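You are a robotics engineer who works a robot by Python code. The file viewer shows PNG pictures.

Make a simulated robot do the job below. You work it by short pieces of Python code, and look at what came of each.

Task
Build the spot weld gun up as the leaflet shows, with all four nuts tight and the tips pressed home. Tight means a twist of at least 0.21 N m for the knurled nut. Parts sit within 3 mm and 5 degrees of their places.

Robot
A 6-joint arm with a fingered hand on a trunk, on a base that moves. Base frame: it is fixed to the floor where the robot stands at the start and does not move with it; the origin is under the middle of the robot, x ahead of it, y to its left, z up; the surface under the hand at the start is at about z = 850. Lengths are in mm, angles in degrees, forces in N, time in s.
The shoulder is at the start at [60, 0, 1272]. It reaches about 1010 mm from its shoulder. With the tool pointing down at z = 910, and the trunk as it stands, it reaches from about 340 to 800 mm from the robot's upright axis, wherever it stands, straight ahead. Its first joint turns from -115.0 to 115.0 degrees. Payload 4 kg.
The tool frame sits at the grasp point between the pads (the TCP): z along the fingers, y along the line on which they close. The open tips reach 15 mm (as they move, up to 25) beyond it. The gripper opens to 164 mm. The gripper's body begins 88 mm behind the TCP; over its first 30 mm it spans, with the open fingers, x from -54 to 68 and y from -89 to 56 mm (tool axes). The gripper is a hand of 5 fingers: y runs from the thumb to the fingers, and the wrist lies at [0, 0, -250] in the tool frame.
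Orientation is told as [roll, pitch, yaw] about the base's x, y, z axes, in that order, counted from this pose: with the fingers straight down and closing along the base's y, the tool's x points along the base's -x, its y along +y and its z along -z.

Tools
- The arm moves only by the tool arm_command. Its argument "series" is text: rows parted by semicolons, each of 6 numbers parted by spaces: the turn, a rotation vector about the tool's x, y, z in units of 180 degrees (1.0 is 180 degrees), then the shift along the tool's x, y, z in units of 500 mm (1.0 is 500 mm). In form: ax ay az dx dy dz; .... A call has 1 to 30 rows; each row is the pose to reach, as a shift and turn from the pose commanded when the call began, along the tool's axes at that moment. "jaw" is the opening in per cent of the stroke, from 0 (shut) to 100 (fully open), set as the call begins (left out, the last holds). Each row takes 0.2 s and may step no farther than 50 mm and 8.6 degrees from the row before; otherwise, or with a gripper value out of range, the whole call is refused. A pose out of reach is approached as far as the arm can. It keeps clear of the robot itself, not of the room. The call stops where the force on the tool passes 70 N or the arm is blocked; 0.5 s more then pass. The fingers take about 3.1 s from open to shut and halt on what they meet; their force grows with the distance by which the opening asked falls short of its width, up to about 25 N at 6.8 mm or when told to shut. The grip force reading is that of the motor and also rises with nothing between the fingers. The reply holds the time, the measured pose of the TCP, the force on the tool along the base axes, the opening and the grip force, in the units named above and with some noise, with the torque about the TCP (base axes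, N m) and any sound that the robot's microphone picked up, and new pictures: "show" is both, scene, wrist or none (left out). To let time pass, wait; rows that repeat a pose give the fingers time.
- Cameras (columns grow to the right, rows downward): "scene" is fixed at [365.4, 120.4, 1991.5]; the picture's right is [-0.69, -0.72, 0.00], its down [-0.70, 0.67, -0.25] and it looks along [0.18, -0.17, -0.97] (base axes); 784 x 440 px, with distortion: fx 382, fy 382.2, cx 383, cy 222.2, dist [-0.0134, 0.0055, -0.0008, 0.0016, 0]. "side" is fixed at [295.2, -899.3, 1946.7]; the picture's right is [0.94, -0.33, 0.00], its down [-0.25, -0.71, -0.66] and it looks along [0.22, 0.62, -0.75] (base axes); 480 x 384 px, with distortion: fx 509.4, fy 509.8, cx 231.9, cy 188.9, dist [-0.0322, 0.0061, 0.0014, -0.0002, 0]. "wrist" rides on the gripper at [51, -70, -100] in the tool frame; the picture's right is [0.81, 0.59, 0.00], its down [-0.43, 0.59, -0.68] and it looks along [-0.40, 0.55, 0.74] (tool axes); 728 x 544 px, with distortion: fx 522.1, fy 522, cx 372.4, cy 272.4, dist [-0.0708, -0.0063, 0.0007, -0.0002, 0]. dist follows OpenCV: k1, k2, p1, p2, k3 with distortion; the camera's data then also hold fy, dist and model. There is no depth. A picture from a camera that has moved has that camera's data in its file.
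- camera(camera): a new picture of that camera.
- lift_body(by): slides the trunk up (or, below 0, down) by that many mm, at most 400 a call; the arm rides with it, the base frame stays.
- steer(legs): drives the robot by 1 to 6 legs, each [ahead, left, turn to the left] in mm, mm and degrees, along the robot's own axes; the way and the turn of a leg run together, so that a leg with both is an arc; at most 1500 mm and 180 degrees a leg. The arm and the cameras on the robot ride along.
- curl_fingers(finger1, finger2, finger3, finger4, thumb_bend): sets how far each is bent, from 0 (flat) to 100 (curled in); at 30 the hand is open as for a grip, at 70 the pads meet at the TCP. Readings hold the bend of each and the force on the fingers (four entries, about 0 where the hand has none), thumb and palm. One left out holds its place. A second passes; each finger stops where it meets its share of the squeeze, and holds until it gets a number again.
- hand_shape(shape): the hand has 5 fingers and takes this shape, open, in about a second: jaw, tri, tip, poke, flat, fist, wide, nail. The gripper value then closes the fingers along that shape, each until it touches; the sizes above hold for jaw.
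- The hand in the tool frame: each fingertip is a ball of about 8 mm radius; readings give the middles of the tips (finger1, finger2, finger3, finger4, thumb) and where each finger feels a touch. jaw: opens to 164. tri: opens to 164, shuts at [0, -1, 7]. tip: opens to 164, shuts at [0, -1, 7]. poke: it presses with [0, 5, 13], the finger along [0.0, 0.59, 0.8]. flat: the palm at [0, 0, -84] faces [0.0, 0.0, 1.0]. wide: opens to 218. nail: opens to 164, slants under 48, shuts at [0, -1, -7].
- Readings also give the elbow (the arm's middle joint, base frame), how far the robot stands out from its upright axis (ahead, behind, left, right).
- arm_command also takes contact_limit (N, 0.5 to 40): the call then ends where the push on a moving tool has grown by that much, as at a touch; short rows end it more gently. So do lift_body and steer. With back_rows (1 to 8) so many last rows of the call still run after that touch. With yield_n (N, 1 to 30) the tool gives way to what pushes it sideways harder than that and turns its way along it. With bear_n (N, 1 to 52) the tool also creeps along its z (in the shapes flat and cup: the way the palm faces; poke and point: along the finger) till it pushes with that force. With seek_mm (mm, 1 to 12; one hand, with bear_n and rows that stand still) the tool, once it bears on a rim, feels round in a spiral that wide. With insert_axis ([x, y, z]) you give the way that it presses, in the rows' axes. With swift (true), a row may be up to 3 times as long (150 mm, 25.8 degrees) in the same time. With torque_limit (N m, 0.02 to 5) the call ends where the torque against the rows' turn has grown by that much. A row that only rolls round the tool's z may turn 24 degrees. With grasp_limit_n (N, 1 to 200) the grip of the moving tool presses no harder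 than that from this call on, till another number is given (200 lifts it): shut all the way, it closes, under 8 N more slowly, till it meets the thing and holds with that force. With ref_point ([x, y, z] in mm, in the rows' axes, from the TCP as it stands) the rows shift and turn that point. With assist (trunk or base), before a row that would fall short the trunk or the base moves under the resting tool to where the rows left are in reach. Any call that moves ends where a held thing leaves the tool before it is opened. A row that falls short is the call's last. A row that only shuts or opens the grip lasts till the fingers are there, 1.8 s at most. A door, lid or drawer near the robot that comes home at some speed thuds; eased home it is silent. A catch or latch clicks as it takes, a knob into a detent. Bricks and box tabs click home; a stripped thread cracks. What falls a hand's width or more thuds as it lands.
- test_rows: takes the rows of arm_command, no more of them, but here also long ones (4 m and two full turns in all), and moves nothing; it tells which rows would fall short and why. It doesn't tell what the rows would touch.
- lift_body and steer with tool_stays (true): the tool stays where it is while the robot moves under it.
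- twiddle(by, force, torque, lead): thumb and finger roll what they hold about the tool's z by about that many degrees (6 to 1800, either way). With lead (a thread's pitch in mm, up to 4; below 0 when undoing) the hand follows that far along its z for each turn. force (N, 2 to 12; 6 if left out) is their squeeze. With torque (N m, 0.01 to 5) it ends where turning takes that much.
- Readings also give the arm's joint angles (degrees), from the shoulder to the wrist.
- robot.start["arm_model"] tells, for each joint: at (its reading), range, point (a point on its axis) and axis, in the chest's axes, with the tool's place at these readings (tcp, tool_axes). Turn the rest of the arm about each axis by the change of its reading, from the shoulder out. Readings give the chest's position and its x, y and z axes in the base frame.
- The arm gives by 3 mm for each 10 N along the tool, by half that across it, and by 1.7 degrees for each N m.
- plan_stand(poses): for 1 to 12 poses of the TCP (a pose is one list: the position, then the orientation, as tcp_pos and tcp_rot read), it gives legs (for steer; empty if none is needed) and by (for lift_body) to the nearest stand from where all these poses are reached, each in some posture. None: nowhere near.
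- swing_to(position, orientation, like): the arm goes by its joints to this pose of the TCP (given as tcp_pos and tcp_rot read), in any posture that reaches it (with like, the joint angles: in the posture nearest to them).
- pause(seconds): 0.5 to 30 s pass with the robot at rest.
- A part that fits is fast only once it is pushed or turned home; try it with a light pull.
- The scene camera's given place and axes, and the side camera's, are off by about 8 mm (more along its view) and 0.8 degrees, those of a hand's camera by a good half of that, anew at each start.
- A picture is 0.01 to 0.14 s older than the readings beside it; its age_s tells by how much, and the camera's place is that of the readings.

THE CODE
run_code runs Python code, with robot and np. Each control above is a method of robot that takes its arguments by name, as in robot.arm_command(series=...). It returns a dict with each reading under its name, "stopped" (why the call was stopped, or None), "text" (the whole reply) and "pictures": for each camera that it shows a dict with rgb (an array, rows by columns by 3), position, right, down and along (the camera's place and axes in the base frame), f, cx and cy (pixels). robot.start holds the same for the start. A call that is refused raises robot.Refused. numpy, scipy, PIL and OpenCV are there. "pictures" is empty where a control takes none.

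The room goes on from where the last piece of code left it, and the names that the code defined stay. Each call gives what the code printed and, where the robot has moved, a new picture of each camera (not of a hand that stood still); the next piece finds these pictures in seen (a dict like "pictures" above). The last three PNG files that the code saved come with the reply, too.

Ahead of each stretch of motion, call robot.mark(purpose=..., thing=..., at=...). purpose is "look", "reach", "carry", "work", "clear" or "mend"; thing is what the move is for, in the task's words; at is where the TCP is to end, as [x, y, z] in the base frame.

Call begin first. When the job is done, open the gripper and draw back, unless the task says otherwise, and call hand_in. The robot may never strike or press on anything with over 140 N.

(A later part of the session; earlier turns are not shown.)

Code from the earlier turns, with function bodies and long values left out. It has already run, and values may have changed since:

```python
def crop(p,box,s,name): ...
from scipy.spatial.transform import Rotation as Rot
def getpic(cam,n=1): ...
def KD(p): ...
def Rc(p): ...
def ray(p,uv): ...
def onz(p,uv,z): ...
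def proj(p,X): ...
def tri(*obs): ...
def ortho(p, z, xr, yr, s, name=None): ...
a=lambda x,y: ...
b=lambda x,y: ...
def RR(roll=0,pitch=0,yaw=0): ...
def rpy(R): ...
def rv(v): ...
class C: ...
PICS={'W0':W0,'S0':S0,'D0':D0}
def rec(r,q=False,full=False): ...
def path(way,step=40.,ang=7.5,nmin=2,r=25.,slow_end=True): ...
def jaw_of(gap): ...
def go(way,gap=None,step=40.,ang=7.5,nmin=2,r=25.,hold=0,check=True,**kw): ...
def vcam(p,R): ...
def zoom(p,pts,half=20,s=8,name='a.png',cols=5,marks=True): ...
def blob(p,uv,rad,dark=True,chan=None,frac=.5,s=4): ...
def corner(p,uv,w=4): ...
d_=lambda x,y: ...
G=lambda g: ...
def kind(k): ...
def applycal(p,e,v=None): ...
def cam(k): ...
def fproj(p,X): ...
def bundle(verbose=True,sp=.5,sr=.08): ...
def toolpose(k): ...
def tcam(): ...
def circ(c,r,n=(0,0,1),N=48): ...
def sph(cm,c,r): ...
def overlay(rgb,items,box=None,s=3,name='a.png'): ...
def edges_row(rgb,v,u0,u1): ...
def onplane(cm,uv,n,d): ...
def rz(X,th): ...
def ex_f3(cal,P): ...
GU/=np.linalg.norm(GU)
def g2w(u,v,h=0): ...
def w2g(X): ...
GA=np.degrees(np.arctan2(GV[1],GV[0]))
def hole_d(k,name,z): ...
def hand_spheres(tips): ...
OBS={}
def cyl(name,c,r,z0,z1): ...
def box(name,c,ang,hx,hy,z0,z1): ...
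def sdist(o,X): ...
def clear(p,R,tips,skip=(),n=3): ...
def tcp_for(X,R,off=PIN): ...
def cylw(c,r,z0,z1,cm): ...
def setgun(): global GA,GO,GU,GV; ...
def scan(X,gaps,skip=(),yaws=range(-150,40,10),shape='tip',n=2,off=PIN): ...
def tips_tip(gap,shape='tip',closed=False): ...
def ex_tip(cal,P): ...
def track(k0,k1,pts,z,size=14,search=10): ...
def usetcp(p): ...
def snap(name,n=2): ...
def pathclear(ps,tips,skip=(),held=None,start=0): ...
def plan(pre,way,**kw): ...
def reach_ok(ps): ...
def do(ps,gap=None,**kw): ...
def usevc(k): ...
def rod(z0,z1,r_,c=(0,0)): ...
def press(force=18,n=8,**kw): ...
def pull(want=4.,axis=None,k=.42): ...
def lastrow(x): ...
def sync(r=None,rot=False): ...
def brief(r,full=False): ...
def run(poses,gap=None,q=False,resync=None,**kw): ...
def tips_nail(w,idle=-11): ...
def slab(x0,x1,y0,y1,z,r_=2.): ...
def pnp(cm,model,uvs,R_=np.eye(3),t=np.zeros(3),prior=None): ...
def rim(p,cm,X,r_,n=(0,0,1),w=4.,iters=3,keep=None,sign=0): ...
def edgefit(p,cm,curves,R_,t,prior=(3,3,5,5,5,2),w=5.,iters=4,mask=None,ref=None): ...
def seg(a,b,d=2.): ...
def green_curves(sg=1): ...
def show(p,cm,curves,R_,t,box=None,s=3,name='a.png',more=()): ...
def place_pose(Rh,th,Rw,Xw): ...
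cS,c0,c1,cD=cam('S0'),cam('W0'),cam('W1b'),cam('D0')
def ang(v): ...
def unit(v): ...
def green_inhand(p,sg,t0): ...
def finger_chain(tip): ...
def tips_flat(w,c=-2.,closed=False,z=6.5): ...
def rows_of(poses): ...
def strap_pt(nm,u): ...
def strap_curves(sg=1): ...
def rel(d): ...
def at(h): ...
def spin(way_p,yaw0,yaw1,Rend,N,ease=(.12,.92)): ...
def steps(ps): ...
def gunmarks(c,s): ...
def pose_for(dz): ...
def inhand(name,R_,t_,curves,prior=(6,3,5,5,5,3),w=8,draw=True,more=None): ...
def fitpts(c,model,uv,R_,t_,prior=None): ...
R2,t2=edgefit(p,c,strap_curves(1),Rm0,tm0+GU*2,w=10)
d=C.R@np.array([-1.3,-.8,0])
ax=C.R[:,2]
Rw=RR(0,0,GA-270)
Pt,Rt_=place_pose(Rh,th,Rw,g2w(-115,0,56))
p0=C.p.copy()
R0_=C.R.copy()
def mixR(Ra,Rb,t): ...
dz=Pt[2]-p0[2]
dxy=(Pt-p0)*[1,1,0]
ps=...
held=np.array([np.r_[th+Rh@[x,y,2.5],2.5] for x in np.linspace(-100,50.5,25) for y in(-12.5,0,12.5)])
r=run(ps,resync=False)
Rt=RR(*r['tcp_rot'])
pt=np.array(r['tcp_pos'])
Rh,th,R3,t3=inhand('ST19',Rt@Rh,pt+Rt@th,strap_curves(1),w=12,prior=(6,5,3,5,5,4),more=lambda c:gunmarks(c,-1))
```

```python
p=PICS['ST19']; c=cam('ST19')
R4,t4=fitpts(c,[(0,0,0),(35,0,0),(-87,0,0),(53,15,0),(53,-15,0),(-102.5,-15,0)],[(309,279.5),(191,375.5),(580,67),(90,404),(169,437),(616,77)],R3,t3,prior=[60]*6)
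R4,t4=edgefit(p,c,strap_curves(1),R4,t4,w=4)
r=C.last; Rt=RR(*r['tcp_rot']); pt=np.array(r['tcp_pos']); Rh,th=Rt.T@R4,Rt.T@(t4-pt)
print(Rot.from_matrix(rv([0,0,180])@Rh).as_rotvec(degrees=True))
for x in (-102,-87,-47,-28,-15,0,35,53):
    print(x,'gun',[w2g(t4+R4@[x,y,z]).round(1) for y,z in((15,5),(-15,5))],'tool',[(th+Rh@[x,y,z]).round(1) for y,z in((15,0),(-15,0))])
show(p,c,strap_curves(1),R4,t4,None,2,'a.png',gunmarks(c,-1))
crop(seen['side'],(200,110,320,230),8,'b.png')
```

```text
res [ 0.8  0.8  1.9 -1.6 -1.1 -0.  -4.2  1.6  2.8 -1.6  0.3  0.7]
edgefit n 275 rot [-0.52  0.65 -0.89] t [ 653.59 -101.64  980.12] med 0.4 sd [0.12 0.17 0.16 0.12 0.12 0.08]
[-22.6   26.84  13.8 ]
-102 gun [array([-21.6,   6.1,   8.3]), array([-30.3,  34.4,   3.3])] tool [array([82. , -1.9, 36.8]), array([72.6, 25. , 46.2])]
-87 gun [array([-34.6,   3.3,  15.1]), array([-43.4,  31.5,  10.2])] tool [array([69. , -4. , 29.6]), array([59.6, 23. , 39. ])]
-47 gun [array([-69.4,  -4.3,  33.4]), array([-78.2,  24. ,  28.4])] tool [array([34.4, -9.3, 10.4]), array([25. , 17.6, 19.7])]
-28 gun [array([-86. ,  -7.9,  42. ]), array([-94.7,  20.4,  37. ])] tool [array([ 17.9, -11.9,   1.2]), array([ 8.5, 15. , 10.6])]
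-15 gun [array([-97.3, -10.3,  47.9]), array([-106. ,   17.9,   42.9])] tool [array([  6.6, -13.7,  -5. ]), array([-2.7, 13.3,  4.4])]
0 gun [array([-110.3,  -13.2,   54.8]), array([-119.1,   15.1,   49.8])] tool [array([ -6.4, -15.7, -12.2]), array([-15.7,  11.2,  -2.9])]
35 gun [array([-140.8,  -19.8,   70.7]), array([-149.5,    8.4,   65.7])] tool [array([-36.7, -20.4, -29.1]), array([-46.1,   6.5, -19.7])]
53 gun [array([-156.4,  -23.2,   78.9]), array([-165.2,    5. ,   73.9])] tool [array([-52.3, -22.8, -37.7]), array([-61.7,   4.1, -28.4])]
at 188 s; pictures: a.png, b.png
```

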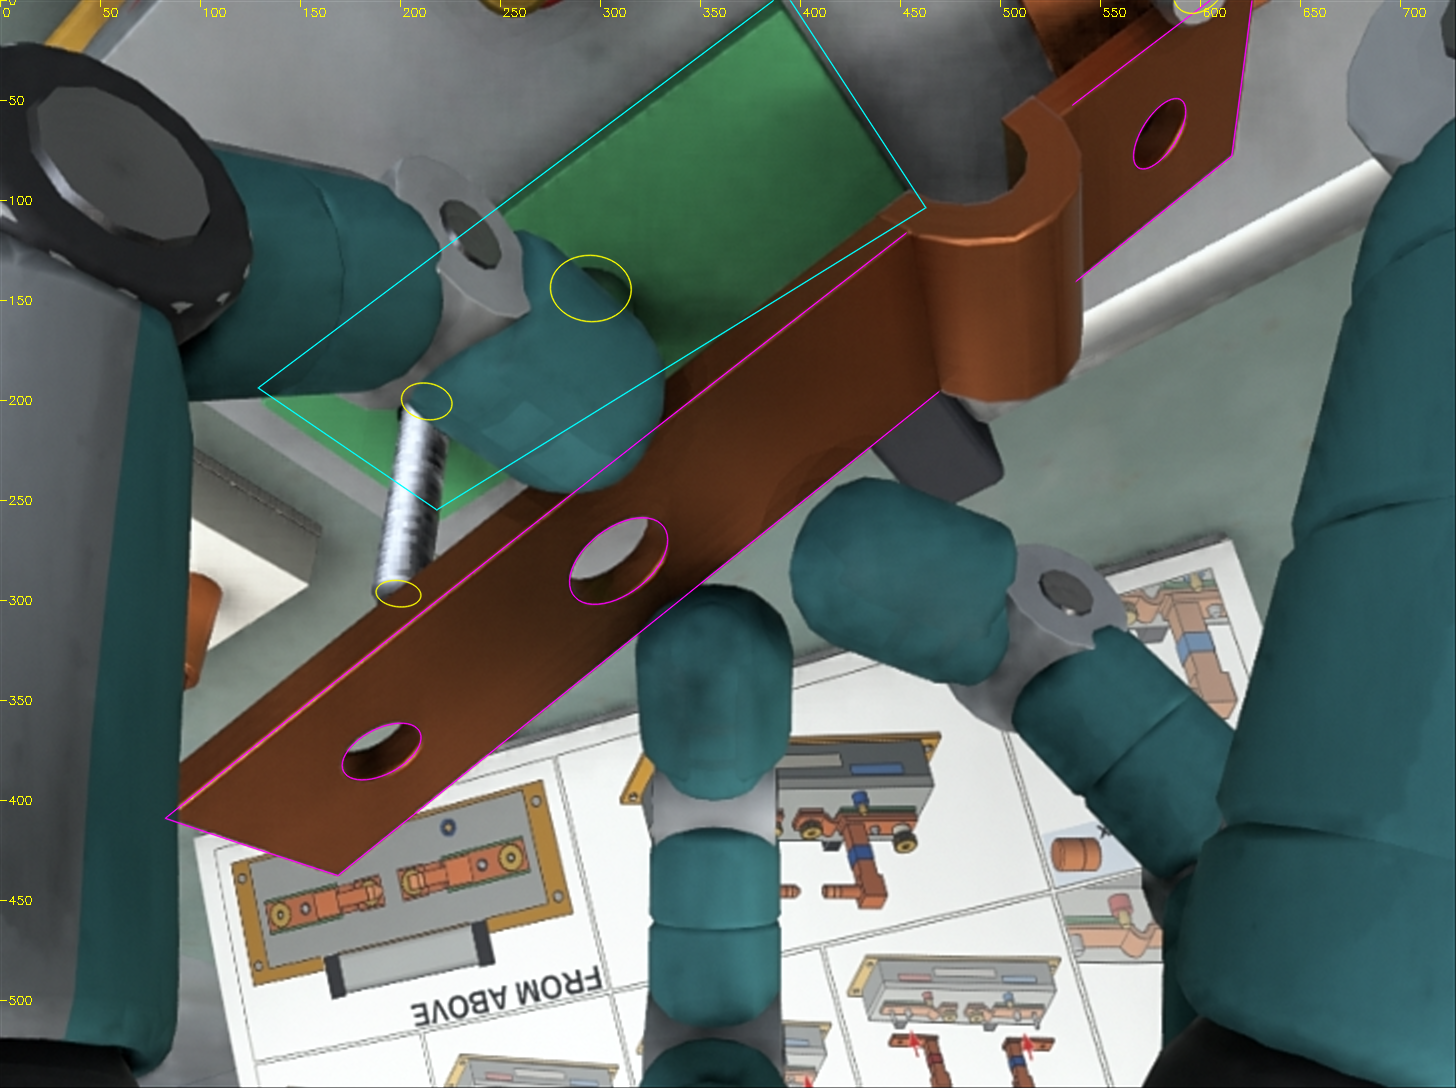

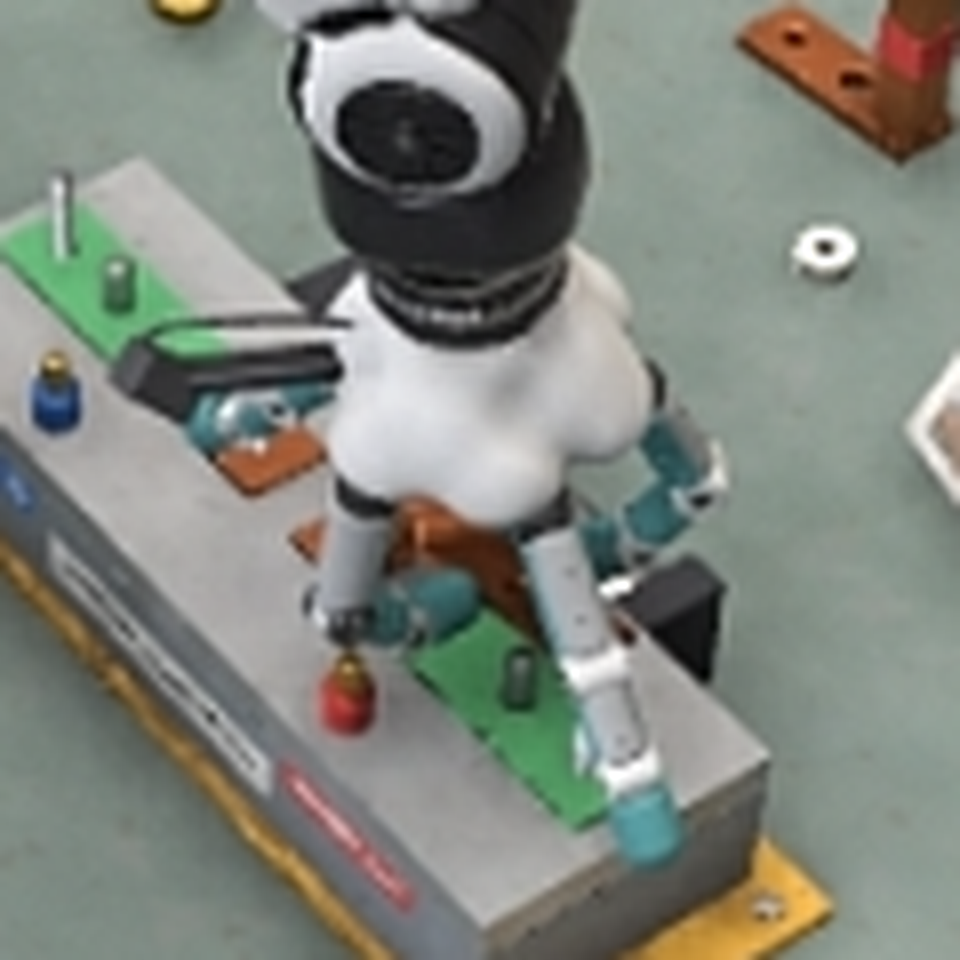

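```python
tch=C.last['touch']; aT=np.array(tch[4]); aF=np.array(tch[2])
cT=Rh.T@(aT-th); cF=Rh.T@(aF-th); print('contacts in strap',cT.round(1),cF.round(1))
R_now=RR(*C.last['tcp_rot']); p_now=np.array(C.last['tcp_pos'])
def strapR(yaw,pitch,roll):
    # x from a to c (towards -u), rising by pitch
    return rv([0,0,yaw])@RR(0,0,GA-270)@rv([0,pitch,0])@rv([roll,0,0])
from scipy.optimize import least_squares
s=least_squares(lambda x:Rot.from_matrix(strapR(*x).T@R4).as_rotvec(),[0,0,0]); y0,pi0,ro0=s.x; print('now yaw,pitch,roll',s.x.round(1))
NC=np.array([-102.5,15,5.]); nc0=w2g(t4+R4@NC); print('near corner',nc0, 'pad edge point',w2g(t4+R4@[-102.5,4.5,5]))
bias=1.2
def tool_for(Rw,tw,Rprev):
    A=tw+Rw@cT; B=tw+Rw@cF
    a=unit(Rprev@(aF-aT)); b=unit(B-A); k=np.cross(a,b); Rr=Rot.from_rotvec(unit(k)*np.arcsin(np.linalg.norm(k))).as_matrix()@Rprev
    return (A+B)/2-Rr@(aT+aF)/2,Rr
keys=[ # near corner u,v,h ; yaw,pitch,roll
 (-27,5.8,7.2+0,  y0,25.5,ro0*.7),(-34,5.5,6.6,y0-.3,23.5,ro0*.35),(-38.5,4.5,5+bias,y0-1,22,0),(-39,-1,5+bias,y0*.68,21.5,0),(-39,-8,5+bias,y0*.33,21.3,0),(-39,-13.5,5+bias,y0*.06,21,0),(-39,-15,5+bias,0,20,0),(-39,-15,5+bias,0,19.0,0)]
ps=[]; Rp=R_now
for u,v,h,ya,pi,ro in keys:
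    Rw=strapR(ya,pi,ro); tw=g2w(u,v,h)-Rw@NC
    P,Rp=tool_for(Rw,tw,Rp); ps.append((P+(C.p-p_now),Rp@R_now.T@C.R))
    # where the outer stud meets the underside
    q=Rw.T@(g2w(-147,0,43.5+bias)-tw)
    print(w2g(P).round(1),rpy(Rp).round(1),'stud in strap',q.round(1))
print(steps(ps),pathclear(ps,[[113,-37,-10],[11,15,-9],[-12.6,17.8,-8],[-113,-37,-10],[0,-21.3,-8.8]])); reach_ok(ps)
Rramp,tramp=Rw,tw
```

```text
contacts in strap [-6.9 15.2  2.9] [ -4.1 -14.2   1.1]
now yaw,pitch,roll [-12.3  27.1 -10.7]
near corner [-21.14   6.23   8.08] pad edge point [-24.21  16.12   6.34]
[-108.2    4.8   47. ] [ 11.6  -1.  -70. ] stud in strap [20.6 -6.9 19.4]
[-116.2    3.7   44.3] [ 14.6  -2.2 -68.8] stud in strap [14.9 -4.8 13.2]
[-121.3    1.3   42.5] [ 17.6  -3.5 -68.4] stud in strap [10.8 -5.6  9.2]
[-122.1    2.9   41.6] [ 17.5  -3.9 -63.5] stud in strap [10.9 -1.7  8.3]
[-121.7    2.1   41.3] [ 17.3  -4.2 -59.2] stud in strap [11.3 -0.6  8.1]
[-121.2    1.4   40.8] [ 17.2  -4.5 -56. ] stud in strap [12.   0.1  7.7]
[-121.6    1.    39.2] [ 17.1  -4.5 -55.3] stud in strap [12.2  0.   5.8]
[-122.3    1.    37.6] [ 17.   -4.5 -55.4] stud in strap [12.2  0.   3.8]
(np.float64(8.5), np.float64(4.9)) [(15.2, 'dowR', 'f5.2', 7), (16.3, 'studR', 'f3.2', 2), (21.4, 'fitR2', 'f5.1', 0)]
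at 188 s; pictures: scene, wrist, side
```

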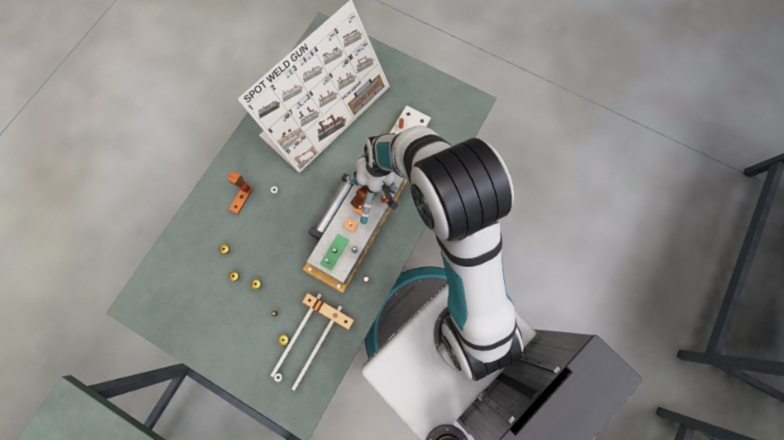

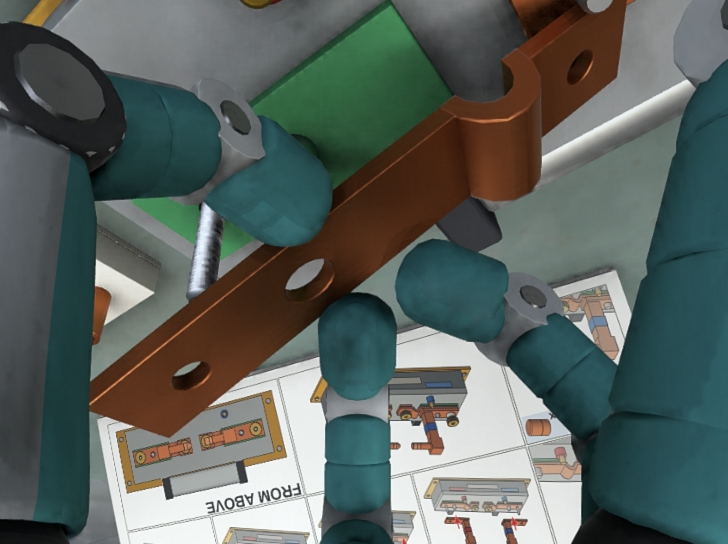

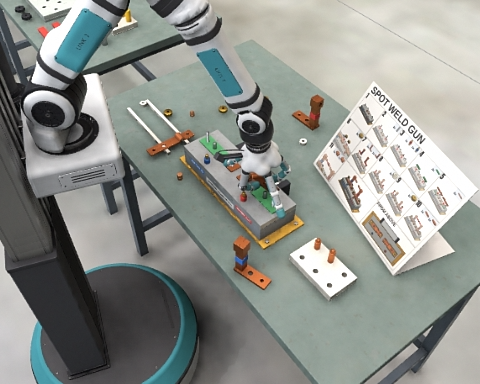

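```python
ps=[(p_+GU*.5*min(1,i/2),R_) for i,(p_,R_) in enumerate(ps)]
robot.mark(purpose='mend',thing='copper strap (right): rest it on the stud to grip it from below',at=ps[-1][0].round(1).tolist())
r=run(ps,resync=False)
print(r['fingertips'])
Rh,th,R3,t3=inhand('ST20',Rramp,tramp,strap_curves(1),w=14,prior=(6,6,6,5,5,4),more=lambda c:gunmarks(c,-1))
for x in (-102.5,-28,12,53): print(x,'gun',[w2g(t3+R3@[x,y,z]).round(1) for y,z in((15,5),(-15,5))])
```

```text
t=190.0 pos [654.6, -111.1, 961.5] rot [17.0, -4.5, -55.7] F [-0.4, -0.6, -1.5] T [0.0, 0.02, 0.03] gap 94.9 gf 3.2 ff [0.0, 0.0, 3.9, 0.1, 3.8, 0.0]
    touch : [None, None, [-12.8, 11.4, -0.2], None, [-2.1, -15.3, -7.8]]
    miss [ 0.8 -1.4 -0.3] [ 0.1  0.  -0.4]
[[108.6, -35.7, -7.1], [11.1, 15.0, -9.6], [-12.6, 17.8, -8.0], [-113.0, -37.6, -10.8], [0.2, -21.0, -9.0]]
edgefit n 279 rot [-0.71 -0.15 -1.81] t [ 656.59 -122.67  968.43] med 0.3 sd [0.11 0.14 0.17 0.16 0.09 0.09]
-102.5 gun [array([-38.5, -13.1,   5.7]), array([-39.4,  16.9,   5.6])]
-28 gun [array([-108.6,  -15.3,   30.8]), array([-109.5,   14.7,   30.8])]
12 gun [array([-146.2,  -16.4,   44.3]), array([-147.1,   13.6,   44.3])]
53 gun [array([-184.8,  -17.6,   58.1]), array([-185.7,   12.4,   58.1])]
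at 190 s; pictures: scene, wrist, side, a.png
```

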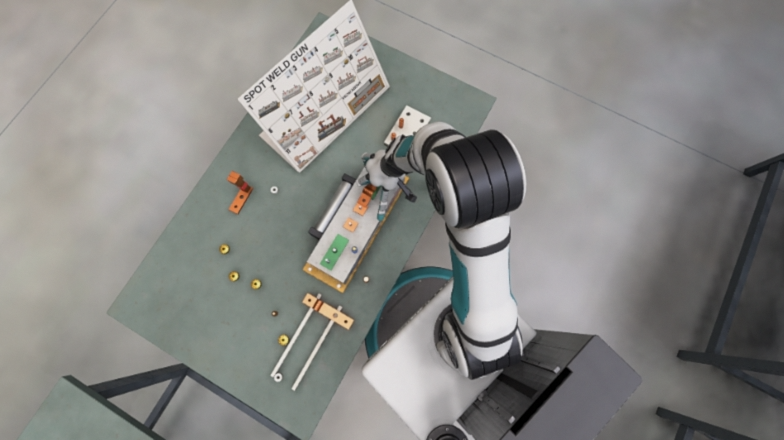

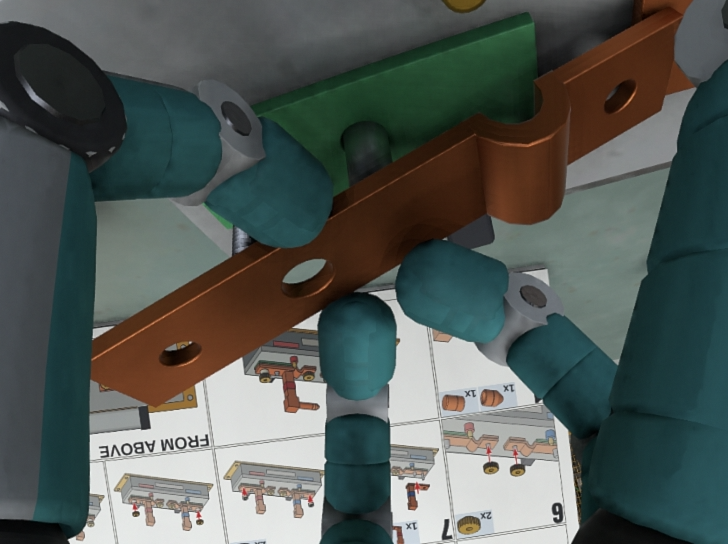

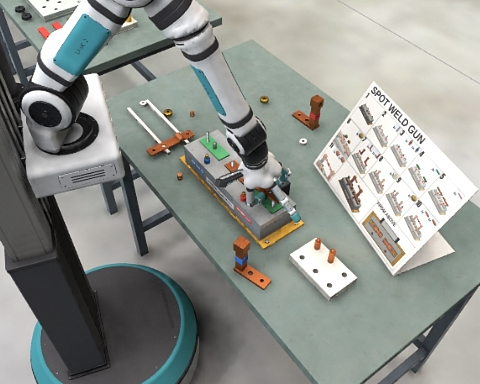

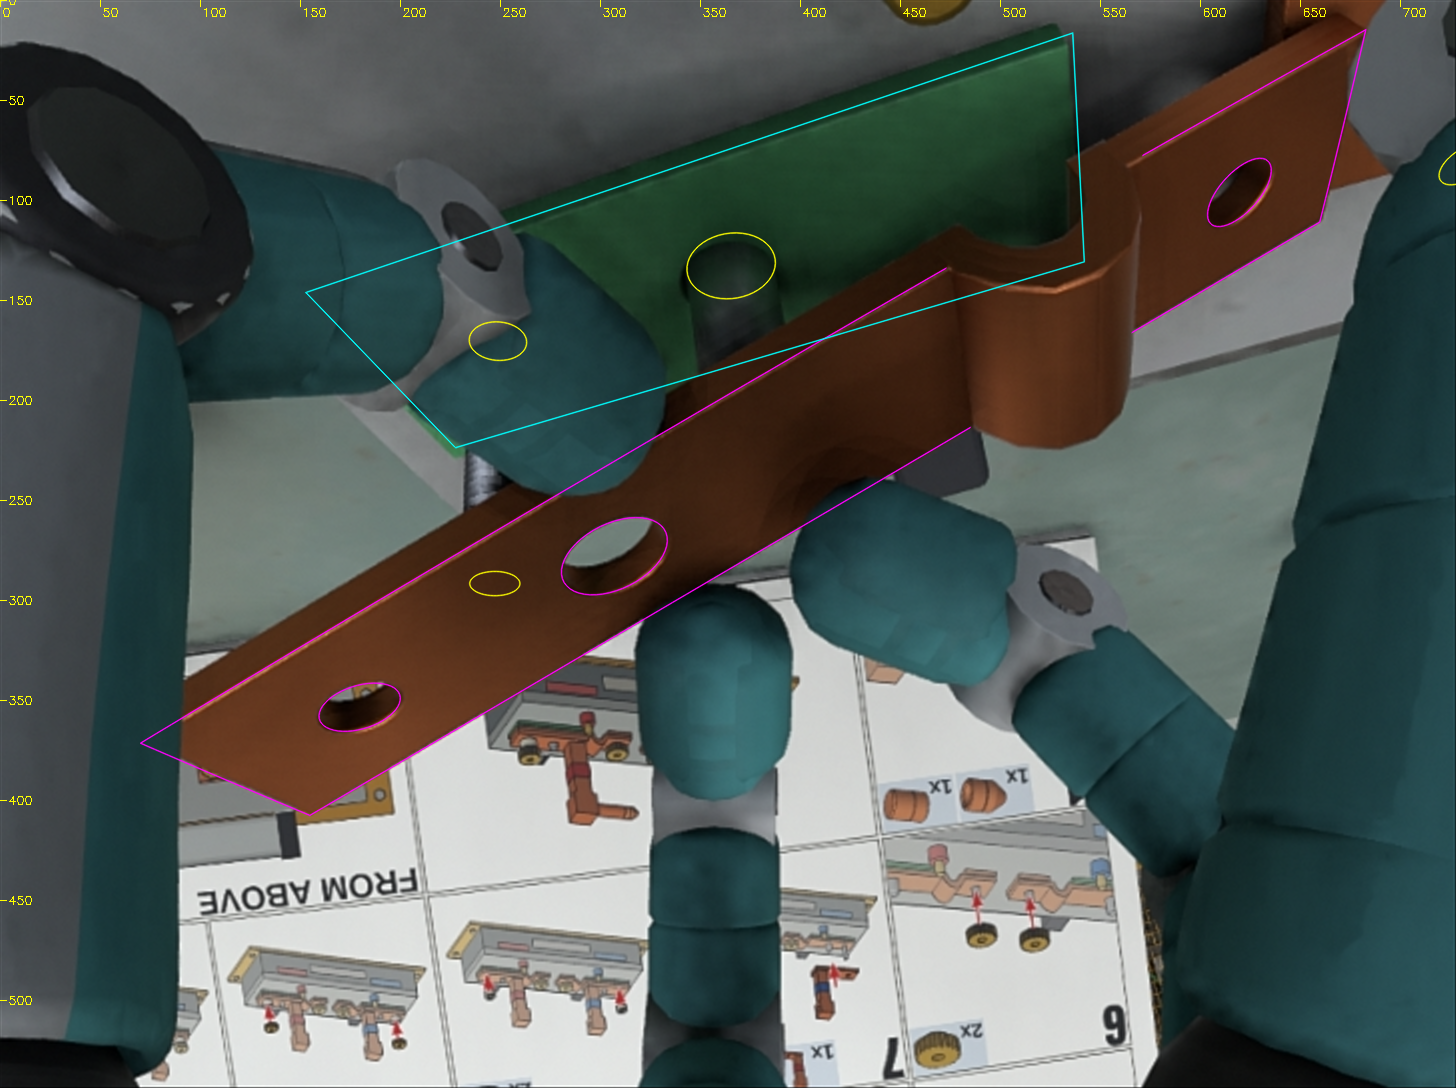

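```python
Rramp,tramp=R3,t3.copy()
def obox(name,c,R,half): OBS[name]=('o',np.array(c,float),np.array(R),np.array(half,float))
obox('ramp',tramp+Rramp@[-24.75,0,2.5],Rramp,[77.75,15,2.5]); obox('ramph',tramp+Rramp@[-59.2,0,-3],Rramp,[11,15,7])
for phi in(8,12,14,16,19.7):
    Rg=Rramp@rv([0,-(19.7-phi),0])
    Pg=tramp+Rramp@[-27,0,5+3]-Rg@np.array([0,-2.3,6.5])
    print(phi,rpy(Rg).round(1),w2g(Pg).round(1),clear(Pg,Rg,tips_tip(39),n=5))
p0=C.p.copy(); R0_=C.R.copy(); Rv=RR(0,0,GA-90-8); top=g2w(-106,0,88)
ps=[(p0,R0_),(p0,R0_),(p0-R0_[:,2]*8,R0_)]+[(p0+(top-p0)*a-R0_[:,2]*8*(1-a),mixR(R0_,Rv,b)) for a,b in((.25,.15),(.55,.42),(.8,.7),(.95,.9),(1,1))]
print(steps(ps),pathclear(ps,tips_nail(44),start=1)); reach_ok(ps)
r=run(ps,gap=46)
p=snap('ST21',2); c=cam('ST21'); R2,t2=edgefit(p,c,strap_curves(1),Rramp,tramp,w=8)
for x in (-102.5,-28,12,53): print(x,'gun',[w2g(t2+R2@[x,y,z]).round(1) for y,z in((15,5),(-15,5))])
```

```text
8 [  0.1   8.  105.4] [-110.    -2.6   34.7] [(1.0, 'ramp', 'f3.2'), (1.9, 'fitR2', 'f3.2'), (2.5, 'ramph', 'f3.2'), (9.9, 'fitR', 'f3.2'), (10.7, 'dowR', 'f5.2')]
12 [  0.1  12.  105.4] [-109.6   -2.6   34.7] [(0.7, 'fitR2', 'f3.2'), (1.1, 'ramp', 'f3.2'), (2.5, 'ramph', 'f3.2'), (9.0, 'fitR', 'f3.2'), (10.7, 'dowR', 'f5.2')]
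14 [  0.1  14.  105.4] [-109.3   -2.6   34.6] [(0.2, 'fitR2', 'f3.2'), (1.1, 'ramp', 'f3.2'), (2.6, 'ramph', 'f3.2'), (8.4, 'fitR', 'f3.2'), (9.2, 'gun', 'f4.2')]
16 [  0.1  16.  105.4] [-109.1   -2.6   34.6] [(-0.3, 'fitR2', 'f3.2'), (1.2, 'ramp', 'f3.2'), (2.7, 'ramph', 'f3.2'), (5.2, 'gun', 'f4.2'), (7.8, 'fitR', 'f3.2')]
19.7 [  0.1  19.7 105.4] [-108.7   -2.6   34.4] [(-2.1, 'gun', 'f4.2'), (-1.4, 'fitR2', 'f3.1'), (1.5, 'ramp', 'f3.2'), (3.0, 'ramph', 'f3.2'), (6.7, 'fitR', 'f3.2')]
(np.float64(13.4), np.float64(8.8)) [(5.8, 'ramp', 'f5.2', 1), (7.8, 'ramph', 'f2.2', 1), (48.8, 'studR', 'f3.2', 7)]
Traceback (most recent call last):
  File "code114", line 11, in <module>
    r=run(ps,gap=46)
  File "code43", line 6, in run
    r=_run(poses,gap,q,resync=bool(resync),**kw)
  File "code41", line 11, in run
    r=robot.arm_command(series=ser,**kw); rec(r,q)
Refused: row 6 steps farther than a row can; nothing moved
at 190 s; pictures: scene, wrist, side
```

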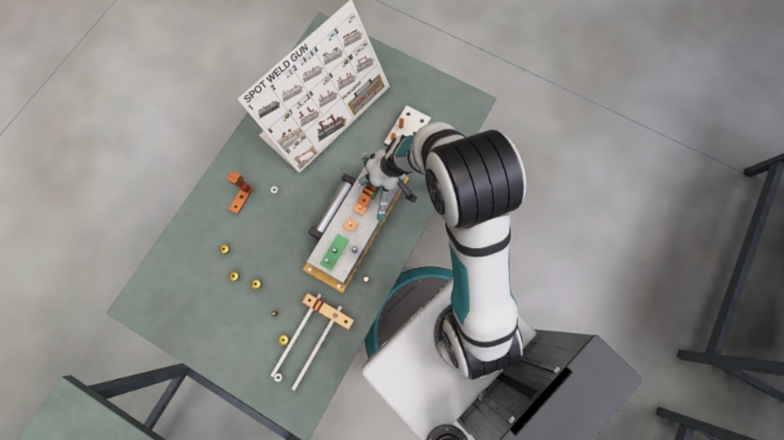

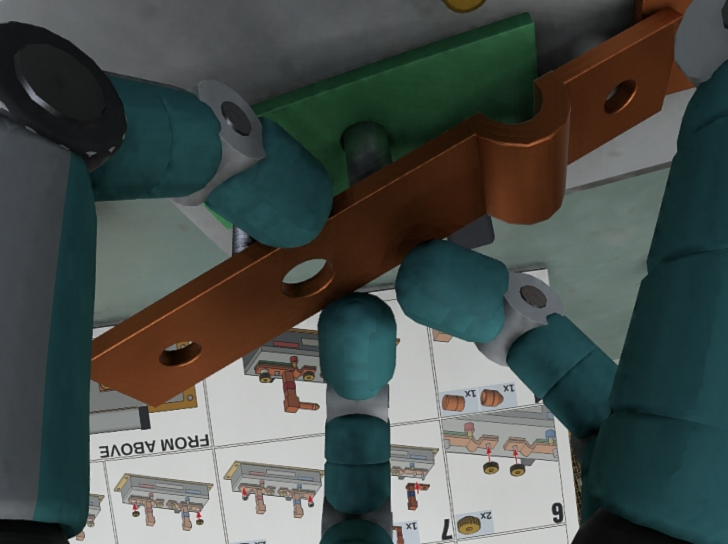

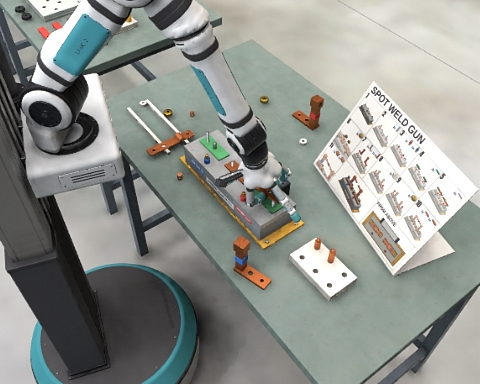

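```python
phi=13; Rg=Rramp@rv([0,-(19.7-phi),0]); Pg=tramp+Rramp@[-27,0,5+3]-Rg@np.array([0,-2.3,6.5])
Rv=Rg@rv([0,0,-188]); top=Pg-Rg[:,2]*52; print(rpy(Rv),w2g(top))
ps=[(p0,R0_),(p0,R0_),(p0-R0_[:,2]*8,R0_)]+[(p0+(top-p0)*a-R0_[:,2]*8*(1-a),mixR(R0_,Rv,b)) for a,b in((.25,.14),(.55,.38),(.8,.63),(.95,.87),(1,1))]
print(steps(ps),pathclear(ps,tips_nail(44),start=1)); reach_ok(ps)
r=run(ps,gap=46)
p=snap('ST21',2); c=cam('ST21'); R2,t2=edgefit(p,c,strap_curves(1),Rramp,tramp,w=8)
for x in (-102.5,-28,12,53): print(x,'gun',[w2g(t2+R2@[x,y,z]).round(1) for y,z in((15,5),(-15,5))])
```

```text
[ -1.9  -12.89 -66.38] [-97.73  -2.16  85.3 ]
(np.float64(13.7), np.float64(6.2)) [(5.8, 'ramp', 'f5.2', 1), (7.8, 'ramph', 'f2.2', 1)]
t=193.0 pos [646.5, -90.6, 1007.5] rot [-2.1, -12.9, -66.3] F [0.0, 0.0, -0.6] T [0.03, 0.0, -0.02] gap 47.1 gf 0.1 ff [0.0, 0.1, 0.1, 0.0, 0.0, 0.1]
    miss [ 1.6 -1.9 -1.3] [-0.1  0.2  0. ]
edgefit n 242 rot [0.17 0.74 0.84] t [ 657.95 -123.28  967.29] med 0.26 sd [0.29 0.4  0.17 0.1  0.14 0.17]
-102.5 gun [array([-39.4, -13.8,   5.3]), array([-39.9,  16.2,   4.9])]
-28 gun [array([-109.7,  -14.7,   30. ]), array([-110.2,   15.3,   29.6])]
12 gun [array([-147.4,  -15.1,   43.2]), array([-147.9,   14.9,   42.9])]
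53 gun [array([-186.1,  -15.6,   56.8]), array([-186.6,   14.4,   56.5])]
at 193 s; pictures: scene, wrist, side
```

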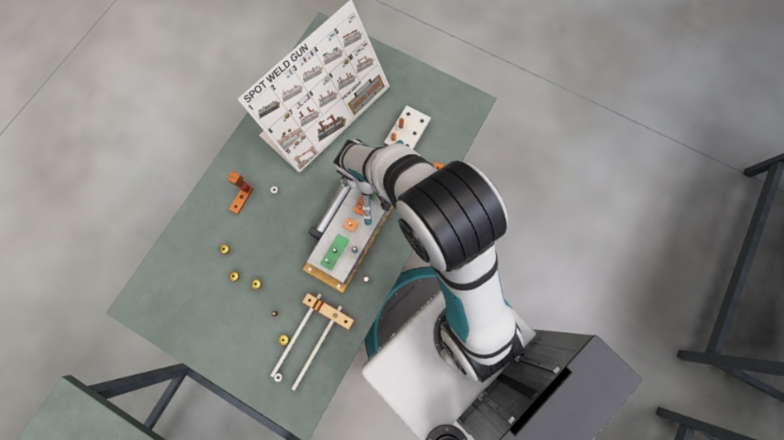

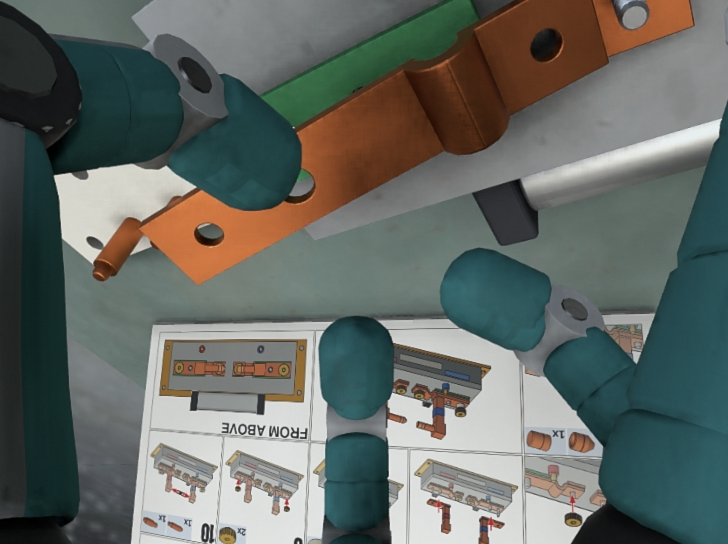

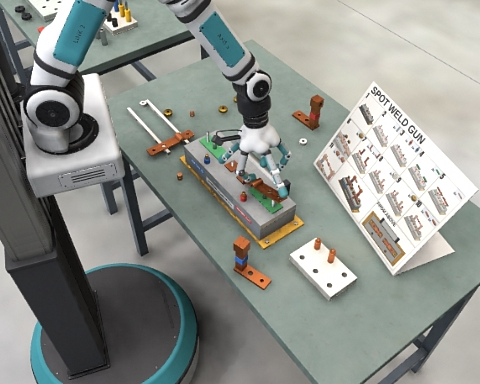

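```python
Rramp,tramp=R2,t2.copy()
obox('ramp',tramp+Rramp@[-24.75,0,2.5],Rramp,[77.75,15,2.5]); obox('ramph',tramp+Rramp@[-59.2,0,-3],Rramp,[11,15,7])
Rg=Rramp@rv([0,-(19.4-phi),0]); Pg=tramp+Rramp@[-27,0,5+3]-Rg@np.array([0,-2.6,6.5])
R0_=C.R.copy(); p0=C.p.copy(); hov=Pg-Rg[:,2]*20
ps=[(p0,R0_@rv([0,0,a])) for a in(12,35,58.5,82,105.5,129,152.5,174)]+[(p0+(hov-p0)*.1,mixR(R0_@rv([0,0,174]),Rg,.5)),(p0+(hov-p0)*.45,Rg),(p0+(hov-p0)*.85,Rg),(hov,Rg)]
print(steps(ps),clear(p0,R0_,tips_tip(164)),pathclear(ps[:6],tips_tip(130)),pathclear(ps,tips_tip(45))); reach_ok(ps)
robot.mark(purpose='mend',thing='copper strap (right): grip it under its edges',at=Pg.round(1).tolist())
rec(robot.hand_shape(shape='tip'))
r=run(ps,gap=42)
print(r['fingertips'],r['joint angles'])
Rh,th,R3,t3=inhand('ST22',Rramp,tramp,strap_curves(1),w=10,prior=(3,3,3,5,5,4),more=lambda c:gunmarks(c,-1))
print('strap in tool',[(th+Rh@q).round(1) for q in ([-27,15,5],[-27,-15,5])],Rot.from_matrix(Rh).as_rotvec(degrees=True))
```

```text
(np.float64(12.9), np.float64(23.5)) [(52.1, 'cylinder', 'f2.2'), (55.8, 'ramph', 'f2.2'), (56.2, 'gun', 'f2.2')] [(27.2, 'cstudR', 'f5.2', 4), (27.4, 'ramp', 'f3.2', 3), (34.3, 'cstudL', 'f1.2', 1), (38.7, 'fitR2', 'f5.2', 2)] [(5.5, 'ramph', 'f3.2', 11), (7.3, 'ramp', 'f2.2', 11)]
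Traceback (most recent call last):
  File "code116", line 6, in <module>
    print(steps(ps),clear(p0,R0_,tips_tip(164)),pathclear(ps[:6],tips_tip(130)),pathclear(ps,tips_tip(45))); reach_ok(ps)
                                                                                                             ~~~~~~~~^^^^
  File "code31", line 26, in reach_ok
    if not t.startswith('every'): raise Exception(t)
                                  ^^^^^^^^^^^^^^^^^^
Exception: would fall short: row 10, 11, 12 (row 10: joint 6 at its end (1 is at the shoulder); short by 5.0 mm and 3.0 degrees; another posture of the arm reaches the last pose; with assist the robot looks for a place from which the rows are in reach)
fingertips at the last pose, as now bent (base frame): [[712.0, -189.0, 1011.0], [629.0, -118.0, 988.0], [618.0, -85.0, 980.0], [651.0, 21.0, 961.0], [677.0, -86.0, 984.0]]
at 193 s; pictures: scene, wrist, side
```

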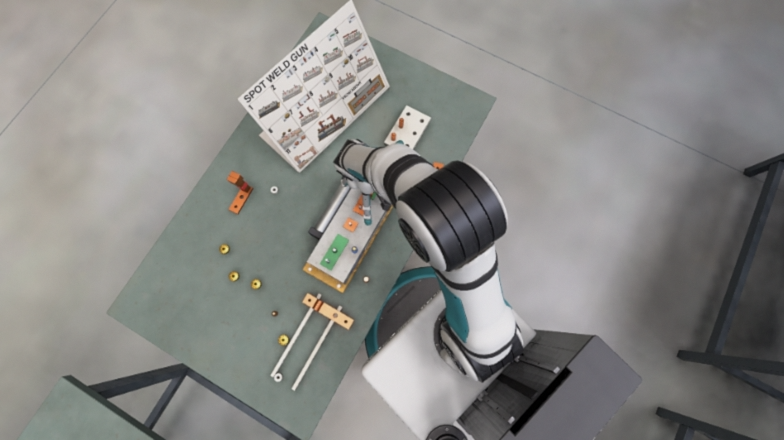

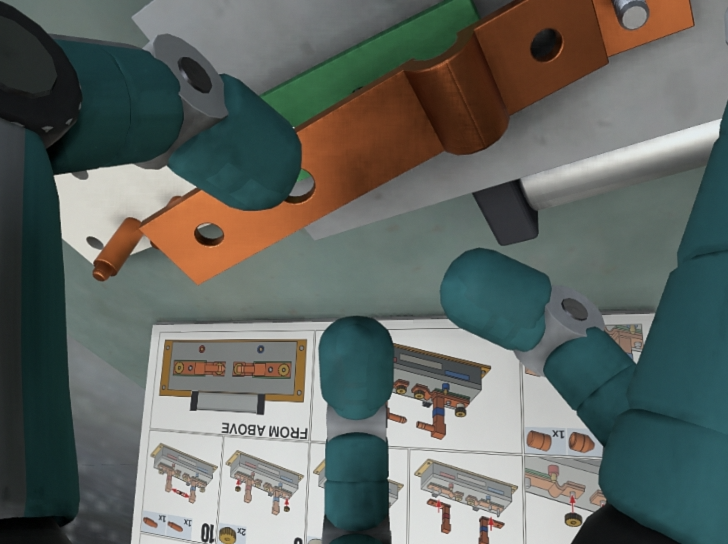

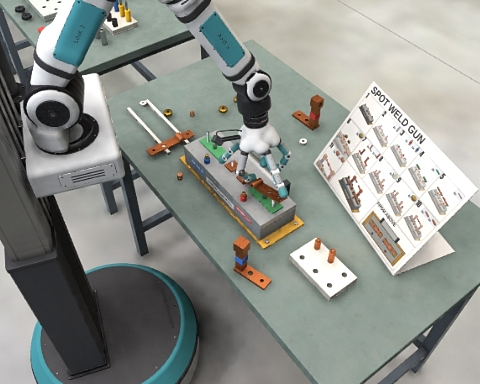

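```python
print(C.last['joint angles'],C.last["joints allow a turn about the tool's z of"])
am=robot.start['arm_model']; print(am)
print('fk' in globals(), 'ik' in globals())
```

```text
[9.6, 24.4, 0.0, 124.1, -25.5, 28.4, -10.8] [180.0, -160.0]
{'at': [-0.09, 19.78, 0.0, 125.48, -0.02, 34.74, -89.88], 'range': [[-112.0, 112.0], [-18.0, 155.0], [0.0, 0.0], [2.0, 147.0], [-164.0, 164.0], [-81.0, 81.0], [-172.0, 172.0]], 'point': [[58.6, -1.0, -99.6], [58.5, -1.1, 0.4], [94.2, -1.1, 100.0], [214.1, -1.1, 319.3], [320.0, -0.8, 235.4], [476.9, -0.4, 9.7], [476.9, -0.3, -60.3]], 'axis': [[0.0012, 0.0008, -1.0], [-0.0017, 1.0, 0.0008], [0.0, 0.0, 0.0], [-0.0017, 1.0, 0.0008], [0.5708, 0.0016, -0.8211], [-0.0019, 1.0, 0.0006], [0.0011, 0.0006, -1.0]], 'slides': [False, False, False, False, False, False, False], 'tcp': [477.1, -0.2, -240.4], 'tool_axes': [[-1.0, 0.0002, -0.0011], [0.0002, 1.0, 0.0006], [0.0011, 0.0006, -1.0]]}
False False
at 193 s; pictures: none, as the robot has not moved
```

```python
AM=robot.start['arm_model']; JI=[0,1,3,4,5,6]
def fk(q,chest=None):
    r=C.last; cp=np.array(r['chest position']) if chest is None else np.array(chest[0],float); cR=np.array(r['chest axes']).T if chest is None else chest[1]
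    R=np.eye(3); t=np.zeros(3); pts=[]
    for i in JI:
        a=np.array(AM['axis'][i]); P=np.array(AM['point'][i]); Ri=Rot.from_rotvec(a/np.linalg.norm(a)*np.radians(q[i]-AM['at'][i])).as_matrix()
        pts.append(cp+cR@(R@P+t)); t=t+R@(P-Ri@P); R=R@Ri
    return cp+cR@(R@np.array(AM['tcp'])+t), cR@R@np.array(AM['tool_axes']).T, np.array(pts)
def ik(p,R,q0=None,chest=None):
    q0=np.array(C.last['joint angles'] if q0 is None else q0,float)
    def f(x):
        q=q0.copy(); q[JI]=x; pp,RR_,_=fk(q,chest); return np.r_[pp-p,np.degrees(Rot.from_matrix(RR_@R.T).as_rotvec())*5]
    s=least_squares(f,q0[JI]); q=q0.copy(); q[JI]=s.x; return q,np.abs(s.fun).max()
def ikpath(ps,q0=None,chest=None):
    q=np.array(C.last['joint angles'] if q0 is None else q0,float); out=[]
    for p_,R_ in ps: q,e=ik(np.array(p_,float),R_,q,chest); out.append(np.r_[q,e])
    return np.array(out)
pp,Rr,_=fk(C.last['joint angles']); print(pp,C.last['tcp_pos'],rpy(Rr),C.last['tcp_rot'])
q0=np.array(C.last['joint angles']); q0[6]=160
for phi in(0,4,6,8,10,13):
  for rho in(0,-3):
    Rg=Rramp@rv([0,-(19.4-phi),0])@rv([rho,0,0]); Pg=tramp+Rramp@[-27,0,5+3]-Rg@np.array([0,-2.6,6.5])
    print(phi,rho,ik(Pg,Rg,q0)[0].round(1))
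```

```text
[ 644.99  -91.1  1009.93] [646.5, -90.6, 1007.5] [ -1.95 -12.85 -66.39] [-2.1, -12.9, -66.3]
0 0 [ 17.1  34.4   0.  116.6  -0.7  29.6 147.3]
0 -3 [ 16.2  35.5   0.  114.4  -3.6  33.3 150.6]
4 0 [ 15.2  33.6   0.  118.4  -8.3  26.8 155.9]
4 -3 [ 14.3  34.7   0.  116.2 -10.4  30.7 158.5]
6 0 [ 14.2  33.2   0.  119.2 -12.8  25.7 160.9]
6 -3 [ 13.4  34.4   0.  117.  -14.3  29.6 163. ]
8 0 [ 13.2  33.    0.  120.  -17.6  24.7 166.4]
8 -3 [ 12.4  34.1   0.  117.8 -18.5  28.8 167.8]
10 0 [ 12.2  32.8   0.  120.8 -22.9  23.9 172.2]
10 -3 [ 11.4  33.9   0.  118.6 -22.9  28.1 172.8]
13 0 [ 10.7  32.6   0.  121.8 -31.3  23.3 181.6]
13 -3 [  9.9  33.8   0.  119.6 -29.9  27.4 180.8]
at 193 s; pictures: none, as the robot has not moved
```

```python
s=getpic('side',2); crop(s,(0,80,280,384),4,'b.png')
print(type(cD), [k for k in cD.keys()][:12])
for uv in((134,254),(196,320),(115,264),(33,335),(108,100)):
    print(uv,onz(cD,uv,0).round(0),onz(cD,uv,250).round(0),onz(cD,uv,850).round(0))
for by in(60,100,130):
  ch=(np.array(C.last['chest position'])+[0,by,0],np.array(C.last['chest axes']).T)
  for phi in(13,16):
    Rg=Rramp@rv([0,-(19.4-phi),0]); Pg=tramp+Rramp@[-27,0,5+3]-Rg@np.array([0,-2.6,6.5])
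    print(by,phi,ik(Pg,Rg,q0,ch)[0].round(1))
```

```text
<class 'dict'> ['position', 'right', 'down', 'along', 'f', 'cx', 'cy', 'fy', 'dist', 'model', 'age_s', 'rgb']
(134, 254) [290. 491.   0.] [290. 312. 250.] [ 291. -116.  850.]
(196, 320) [468.  83.   0.] [445. -43. 250.] [ 391. -346.  850.]
(115, 264) [197. 465.   0.] [209. 290. 250.] [ 239. -131.  850.]
(33, 335) [-184.  232.   -0.] [-123.   86.  250.] [  24. -262.  850.]
(108, 100) [ 364. 1641.    0.] [ 355. 1315.  250.] [333. 533. 850.]
60 13 [ 18.3  34.    0.  119.1 -29.6  22.8 172.4]
60 16 [ 16.9  33.8   0.  120.3 -38.9  22.2 182.6]
100 13 [ 23.   35.3   0.  116.4 -27.7  23.  165.8]
100 16 [ 21.7  35.    0.  117.8 -37.1  21.8 175.9]
130 13 [ 26.3  36.5   0.  114.  -26.   23.3 160.7]
130 16 [ 25.2  36.1   0.  115.6 -35.2  21.8 170.6]
at 193 s; pictures: b.png
```

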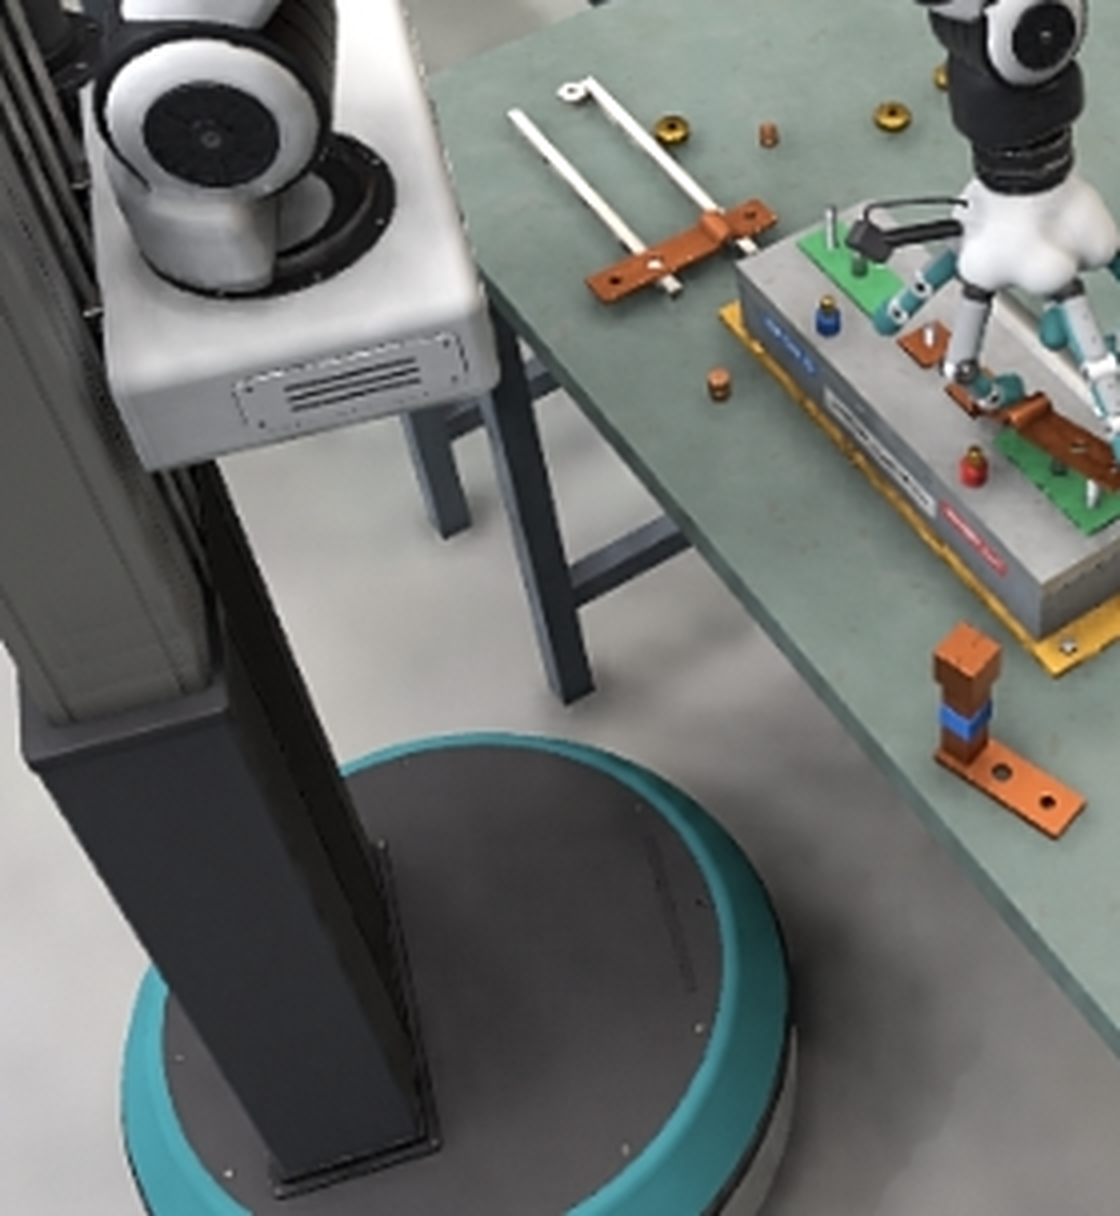

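```python
print(onz(cD,(143,256),0))
for by in(0,95):
  ch=(np.array(C.last['chest position'])+[0,by,0],np.array(C.last['chest axes']).T)
  for nm,P_,yaw in(('s1',[482,246.5,866],-163),('s1hi',[482,246.5,990],-163),('placeL',g2w(87,0,20),-253),('placeLhi',g2w(87,0,60),-253),('tipF',[471,103,870],-90),('tipFhi',[471,103,1000],-90),('shL',[753,-309,915],-90),('armB',[539,-245,960],-90),('armR',[936,186,955],-90),('armRhi',[900,170,1060],-90),('n1',[832,356,866],-90),('wash2',[440,468,866],-90)):
    qq=np.array([0,30,0,120,0,30,-90-yaw],float); q,e=ik(np.array(P_,float),RR(0,0,yaw),qq,ch); print(by,nm,q.round(0),round(e,1))
```

```text
[326.59 466.55   0.  ]
0 s1 [-38.  41.   0. 133.  -0.   6. 111.] 0.0
0 s1hi [-38.  18.   0. 138.  -0.  23. 111.] 0.0
0 placeL [ -8.  30.   0. 130.  -0.  20. 171.] 0.0
0 placeLhi [ -8.  23.   0. 131.  -0.  26. 171.] 0.0
0 tipF [-15.  38.   0. 144.   0.  -3.  15.] 0.0
0 tipFhi [-15.   9.   0. 151.  -0.  20.  15.] 0.0
0 shL [ 32.  60.   0.  74.  -0.  46. -32.] 0.0
0 armB [ 40.  31.   0. 122.  -0.  26. -40.] 0.0
0 armR [-12.  76.   0.  36.  -0.  68.  12.] 0.0
0 armRhi [-11.  57.   0.  57.  -0.  67.  11.] 0.0
0 n1 [-27.  75.   0.  51.  -0.  54.  27.] 0.0
0 wash2 [-62.  50.   0. 107.  -0.  23.  62.] 0.0
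95 s1 [-23.  40.   0. 140.  -2.   0.  98.] 0.0
95 s1hi [-23.  14.   0. 146.  -0.  20.  96.] 0.0
95 placeL [  6.  30.   0. 130.  -0.  20. 157.] 0.0
95 placeLhi [  6.  23.   0. 131.  -0.  25. 157.] 0.0
95 tipF [  6.  38.   0. 146.   0.  -4.  -6.] 0.0
95 tipFhi [  6.   8.   0. 152.  -0.  20.  -6.] 0.0
95 shL [ 39.  69.   0.  56.  -0.  55. -39.] 0.0
95 armB [ 49.  38.   0. 110.  -0.  33. -49.] 0.0
95 armR [-4. 72.  0. 44. -0. 64.  4.] 0.0
95 armRhi [-3. 54.  0. 61. -0. 65.  3.] 0.0
95 n1 [-20.  68.   0.  65.  -0.  46.  20.] 0.0
95 wash2 [-56.  44.   0. 122.  -0.  14.  56.] 0.0
at 193 s; pictures: none, as the robot has not moved
```

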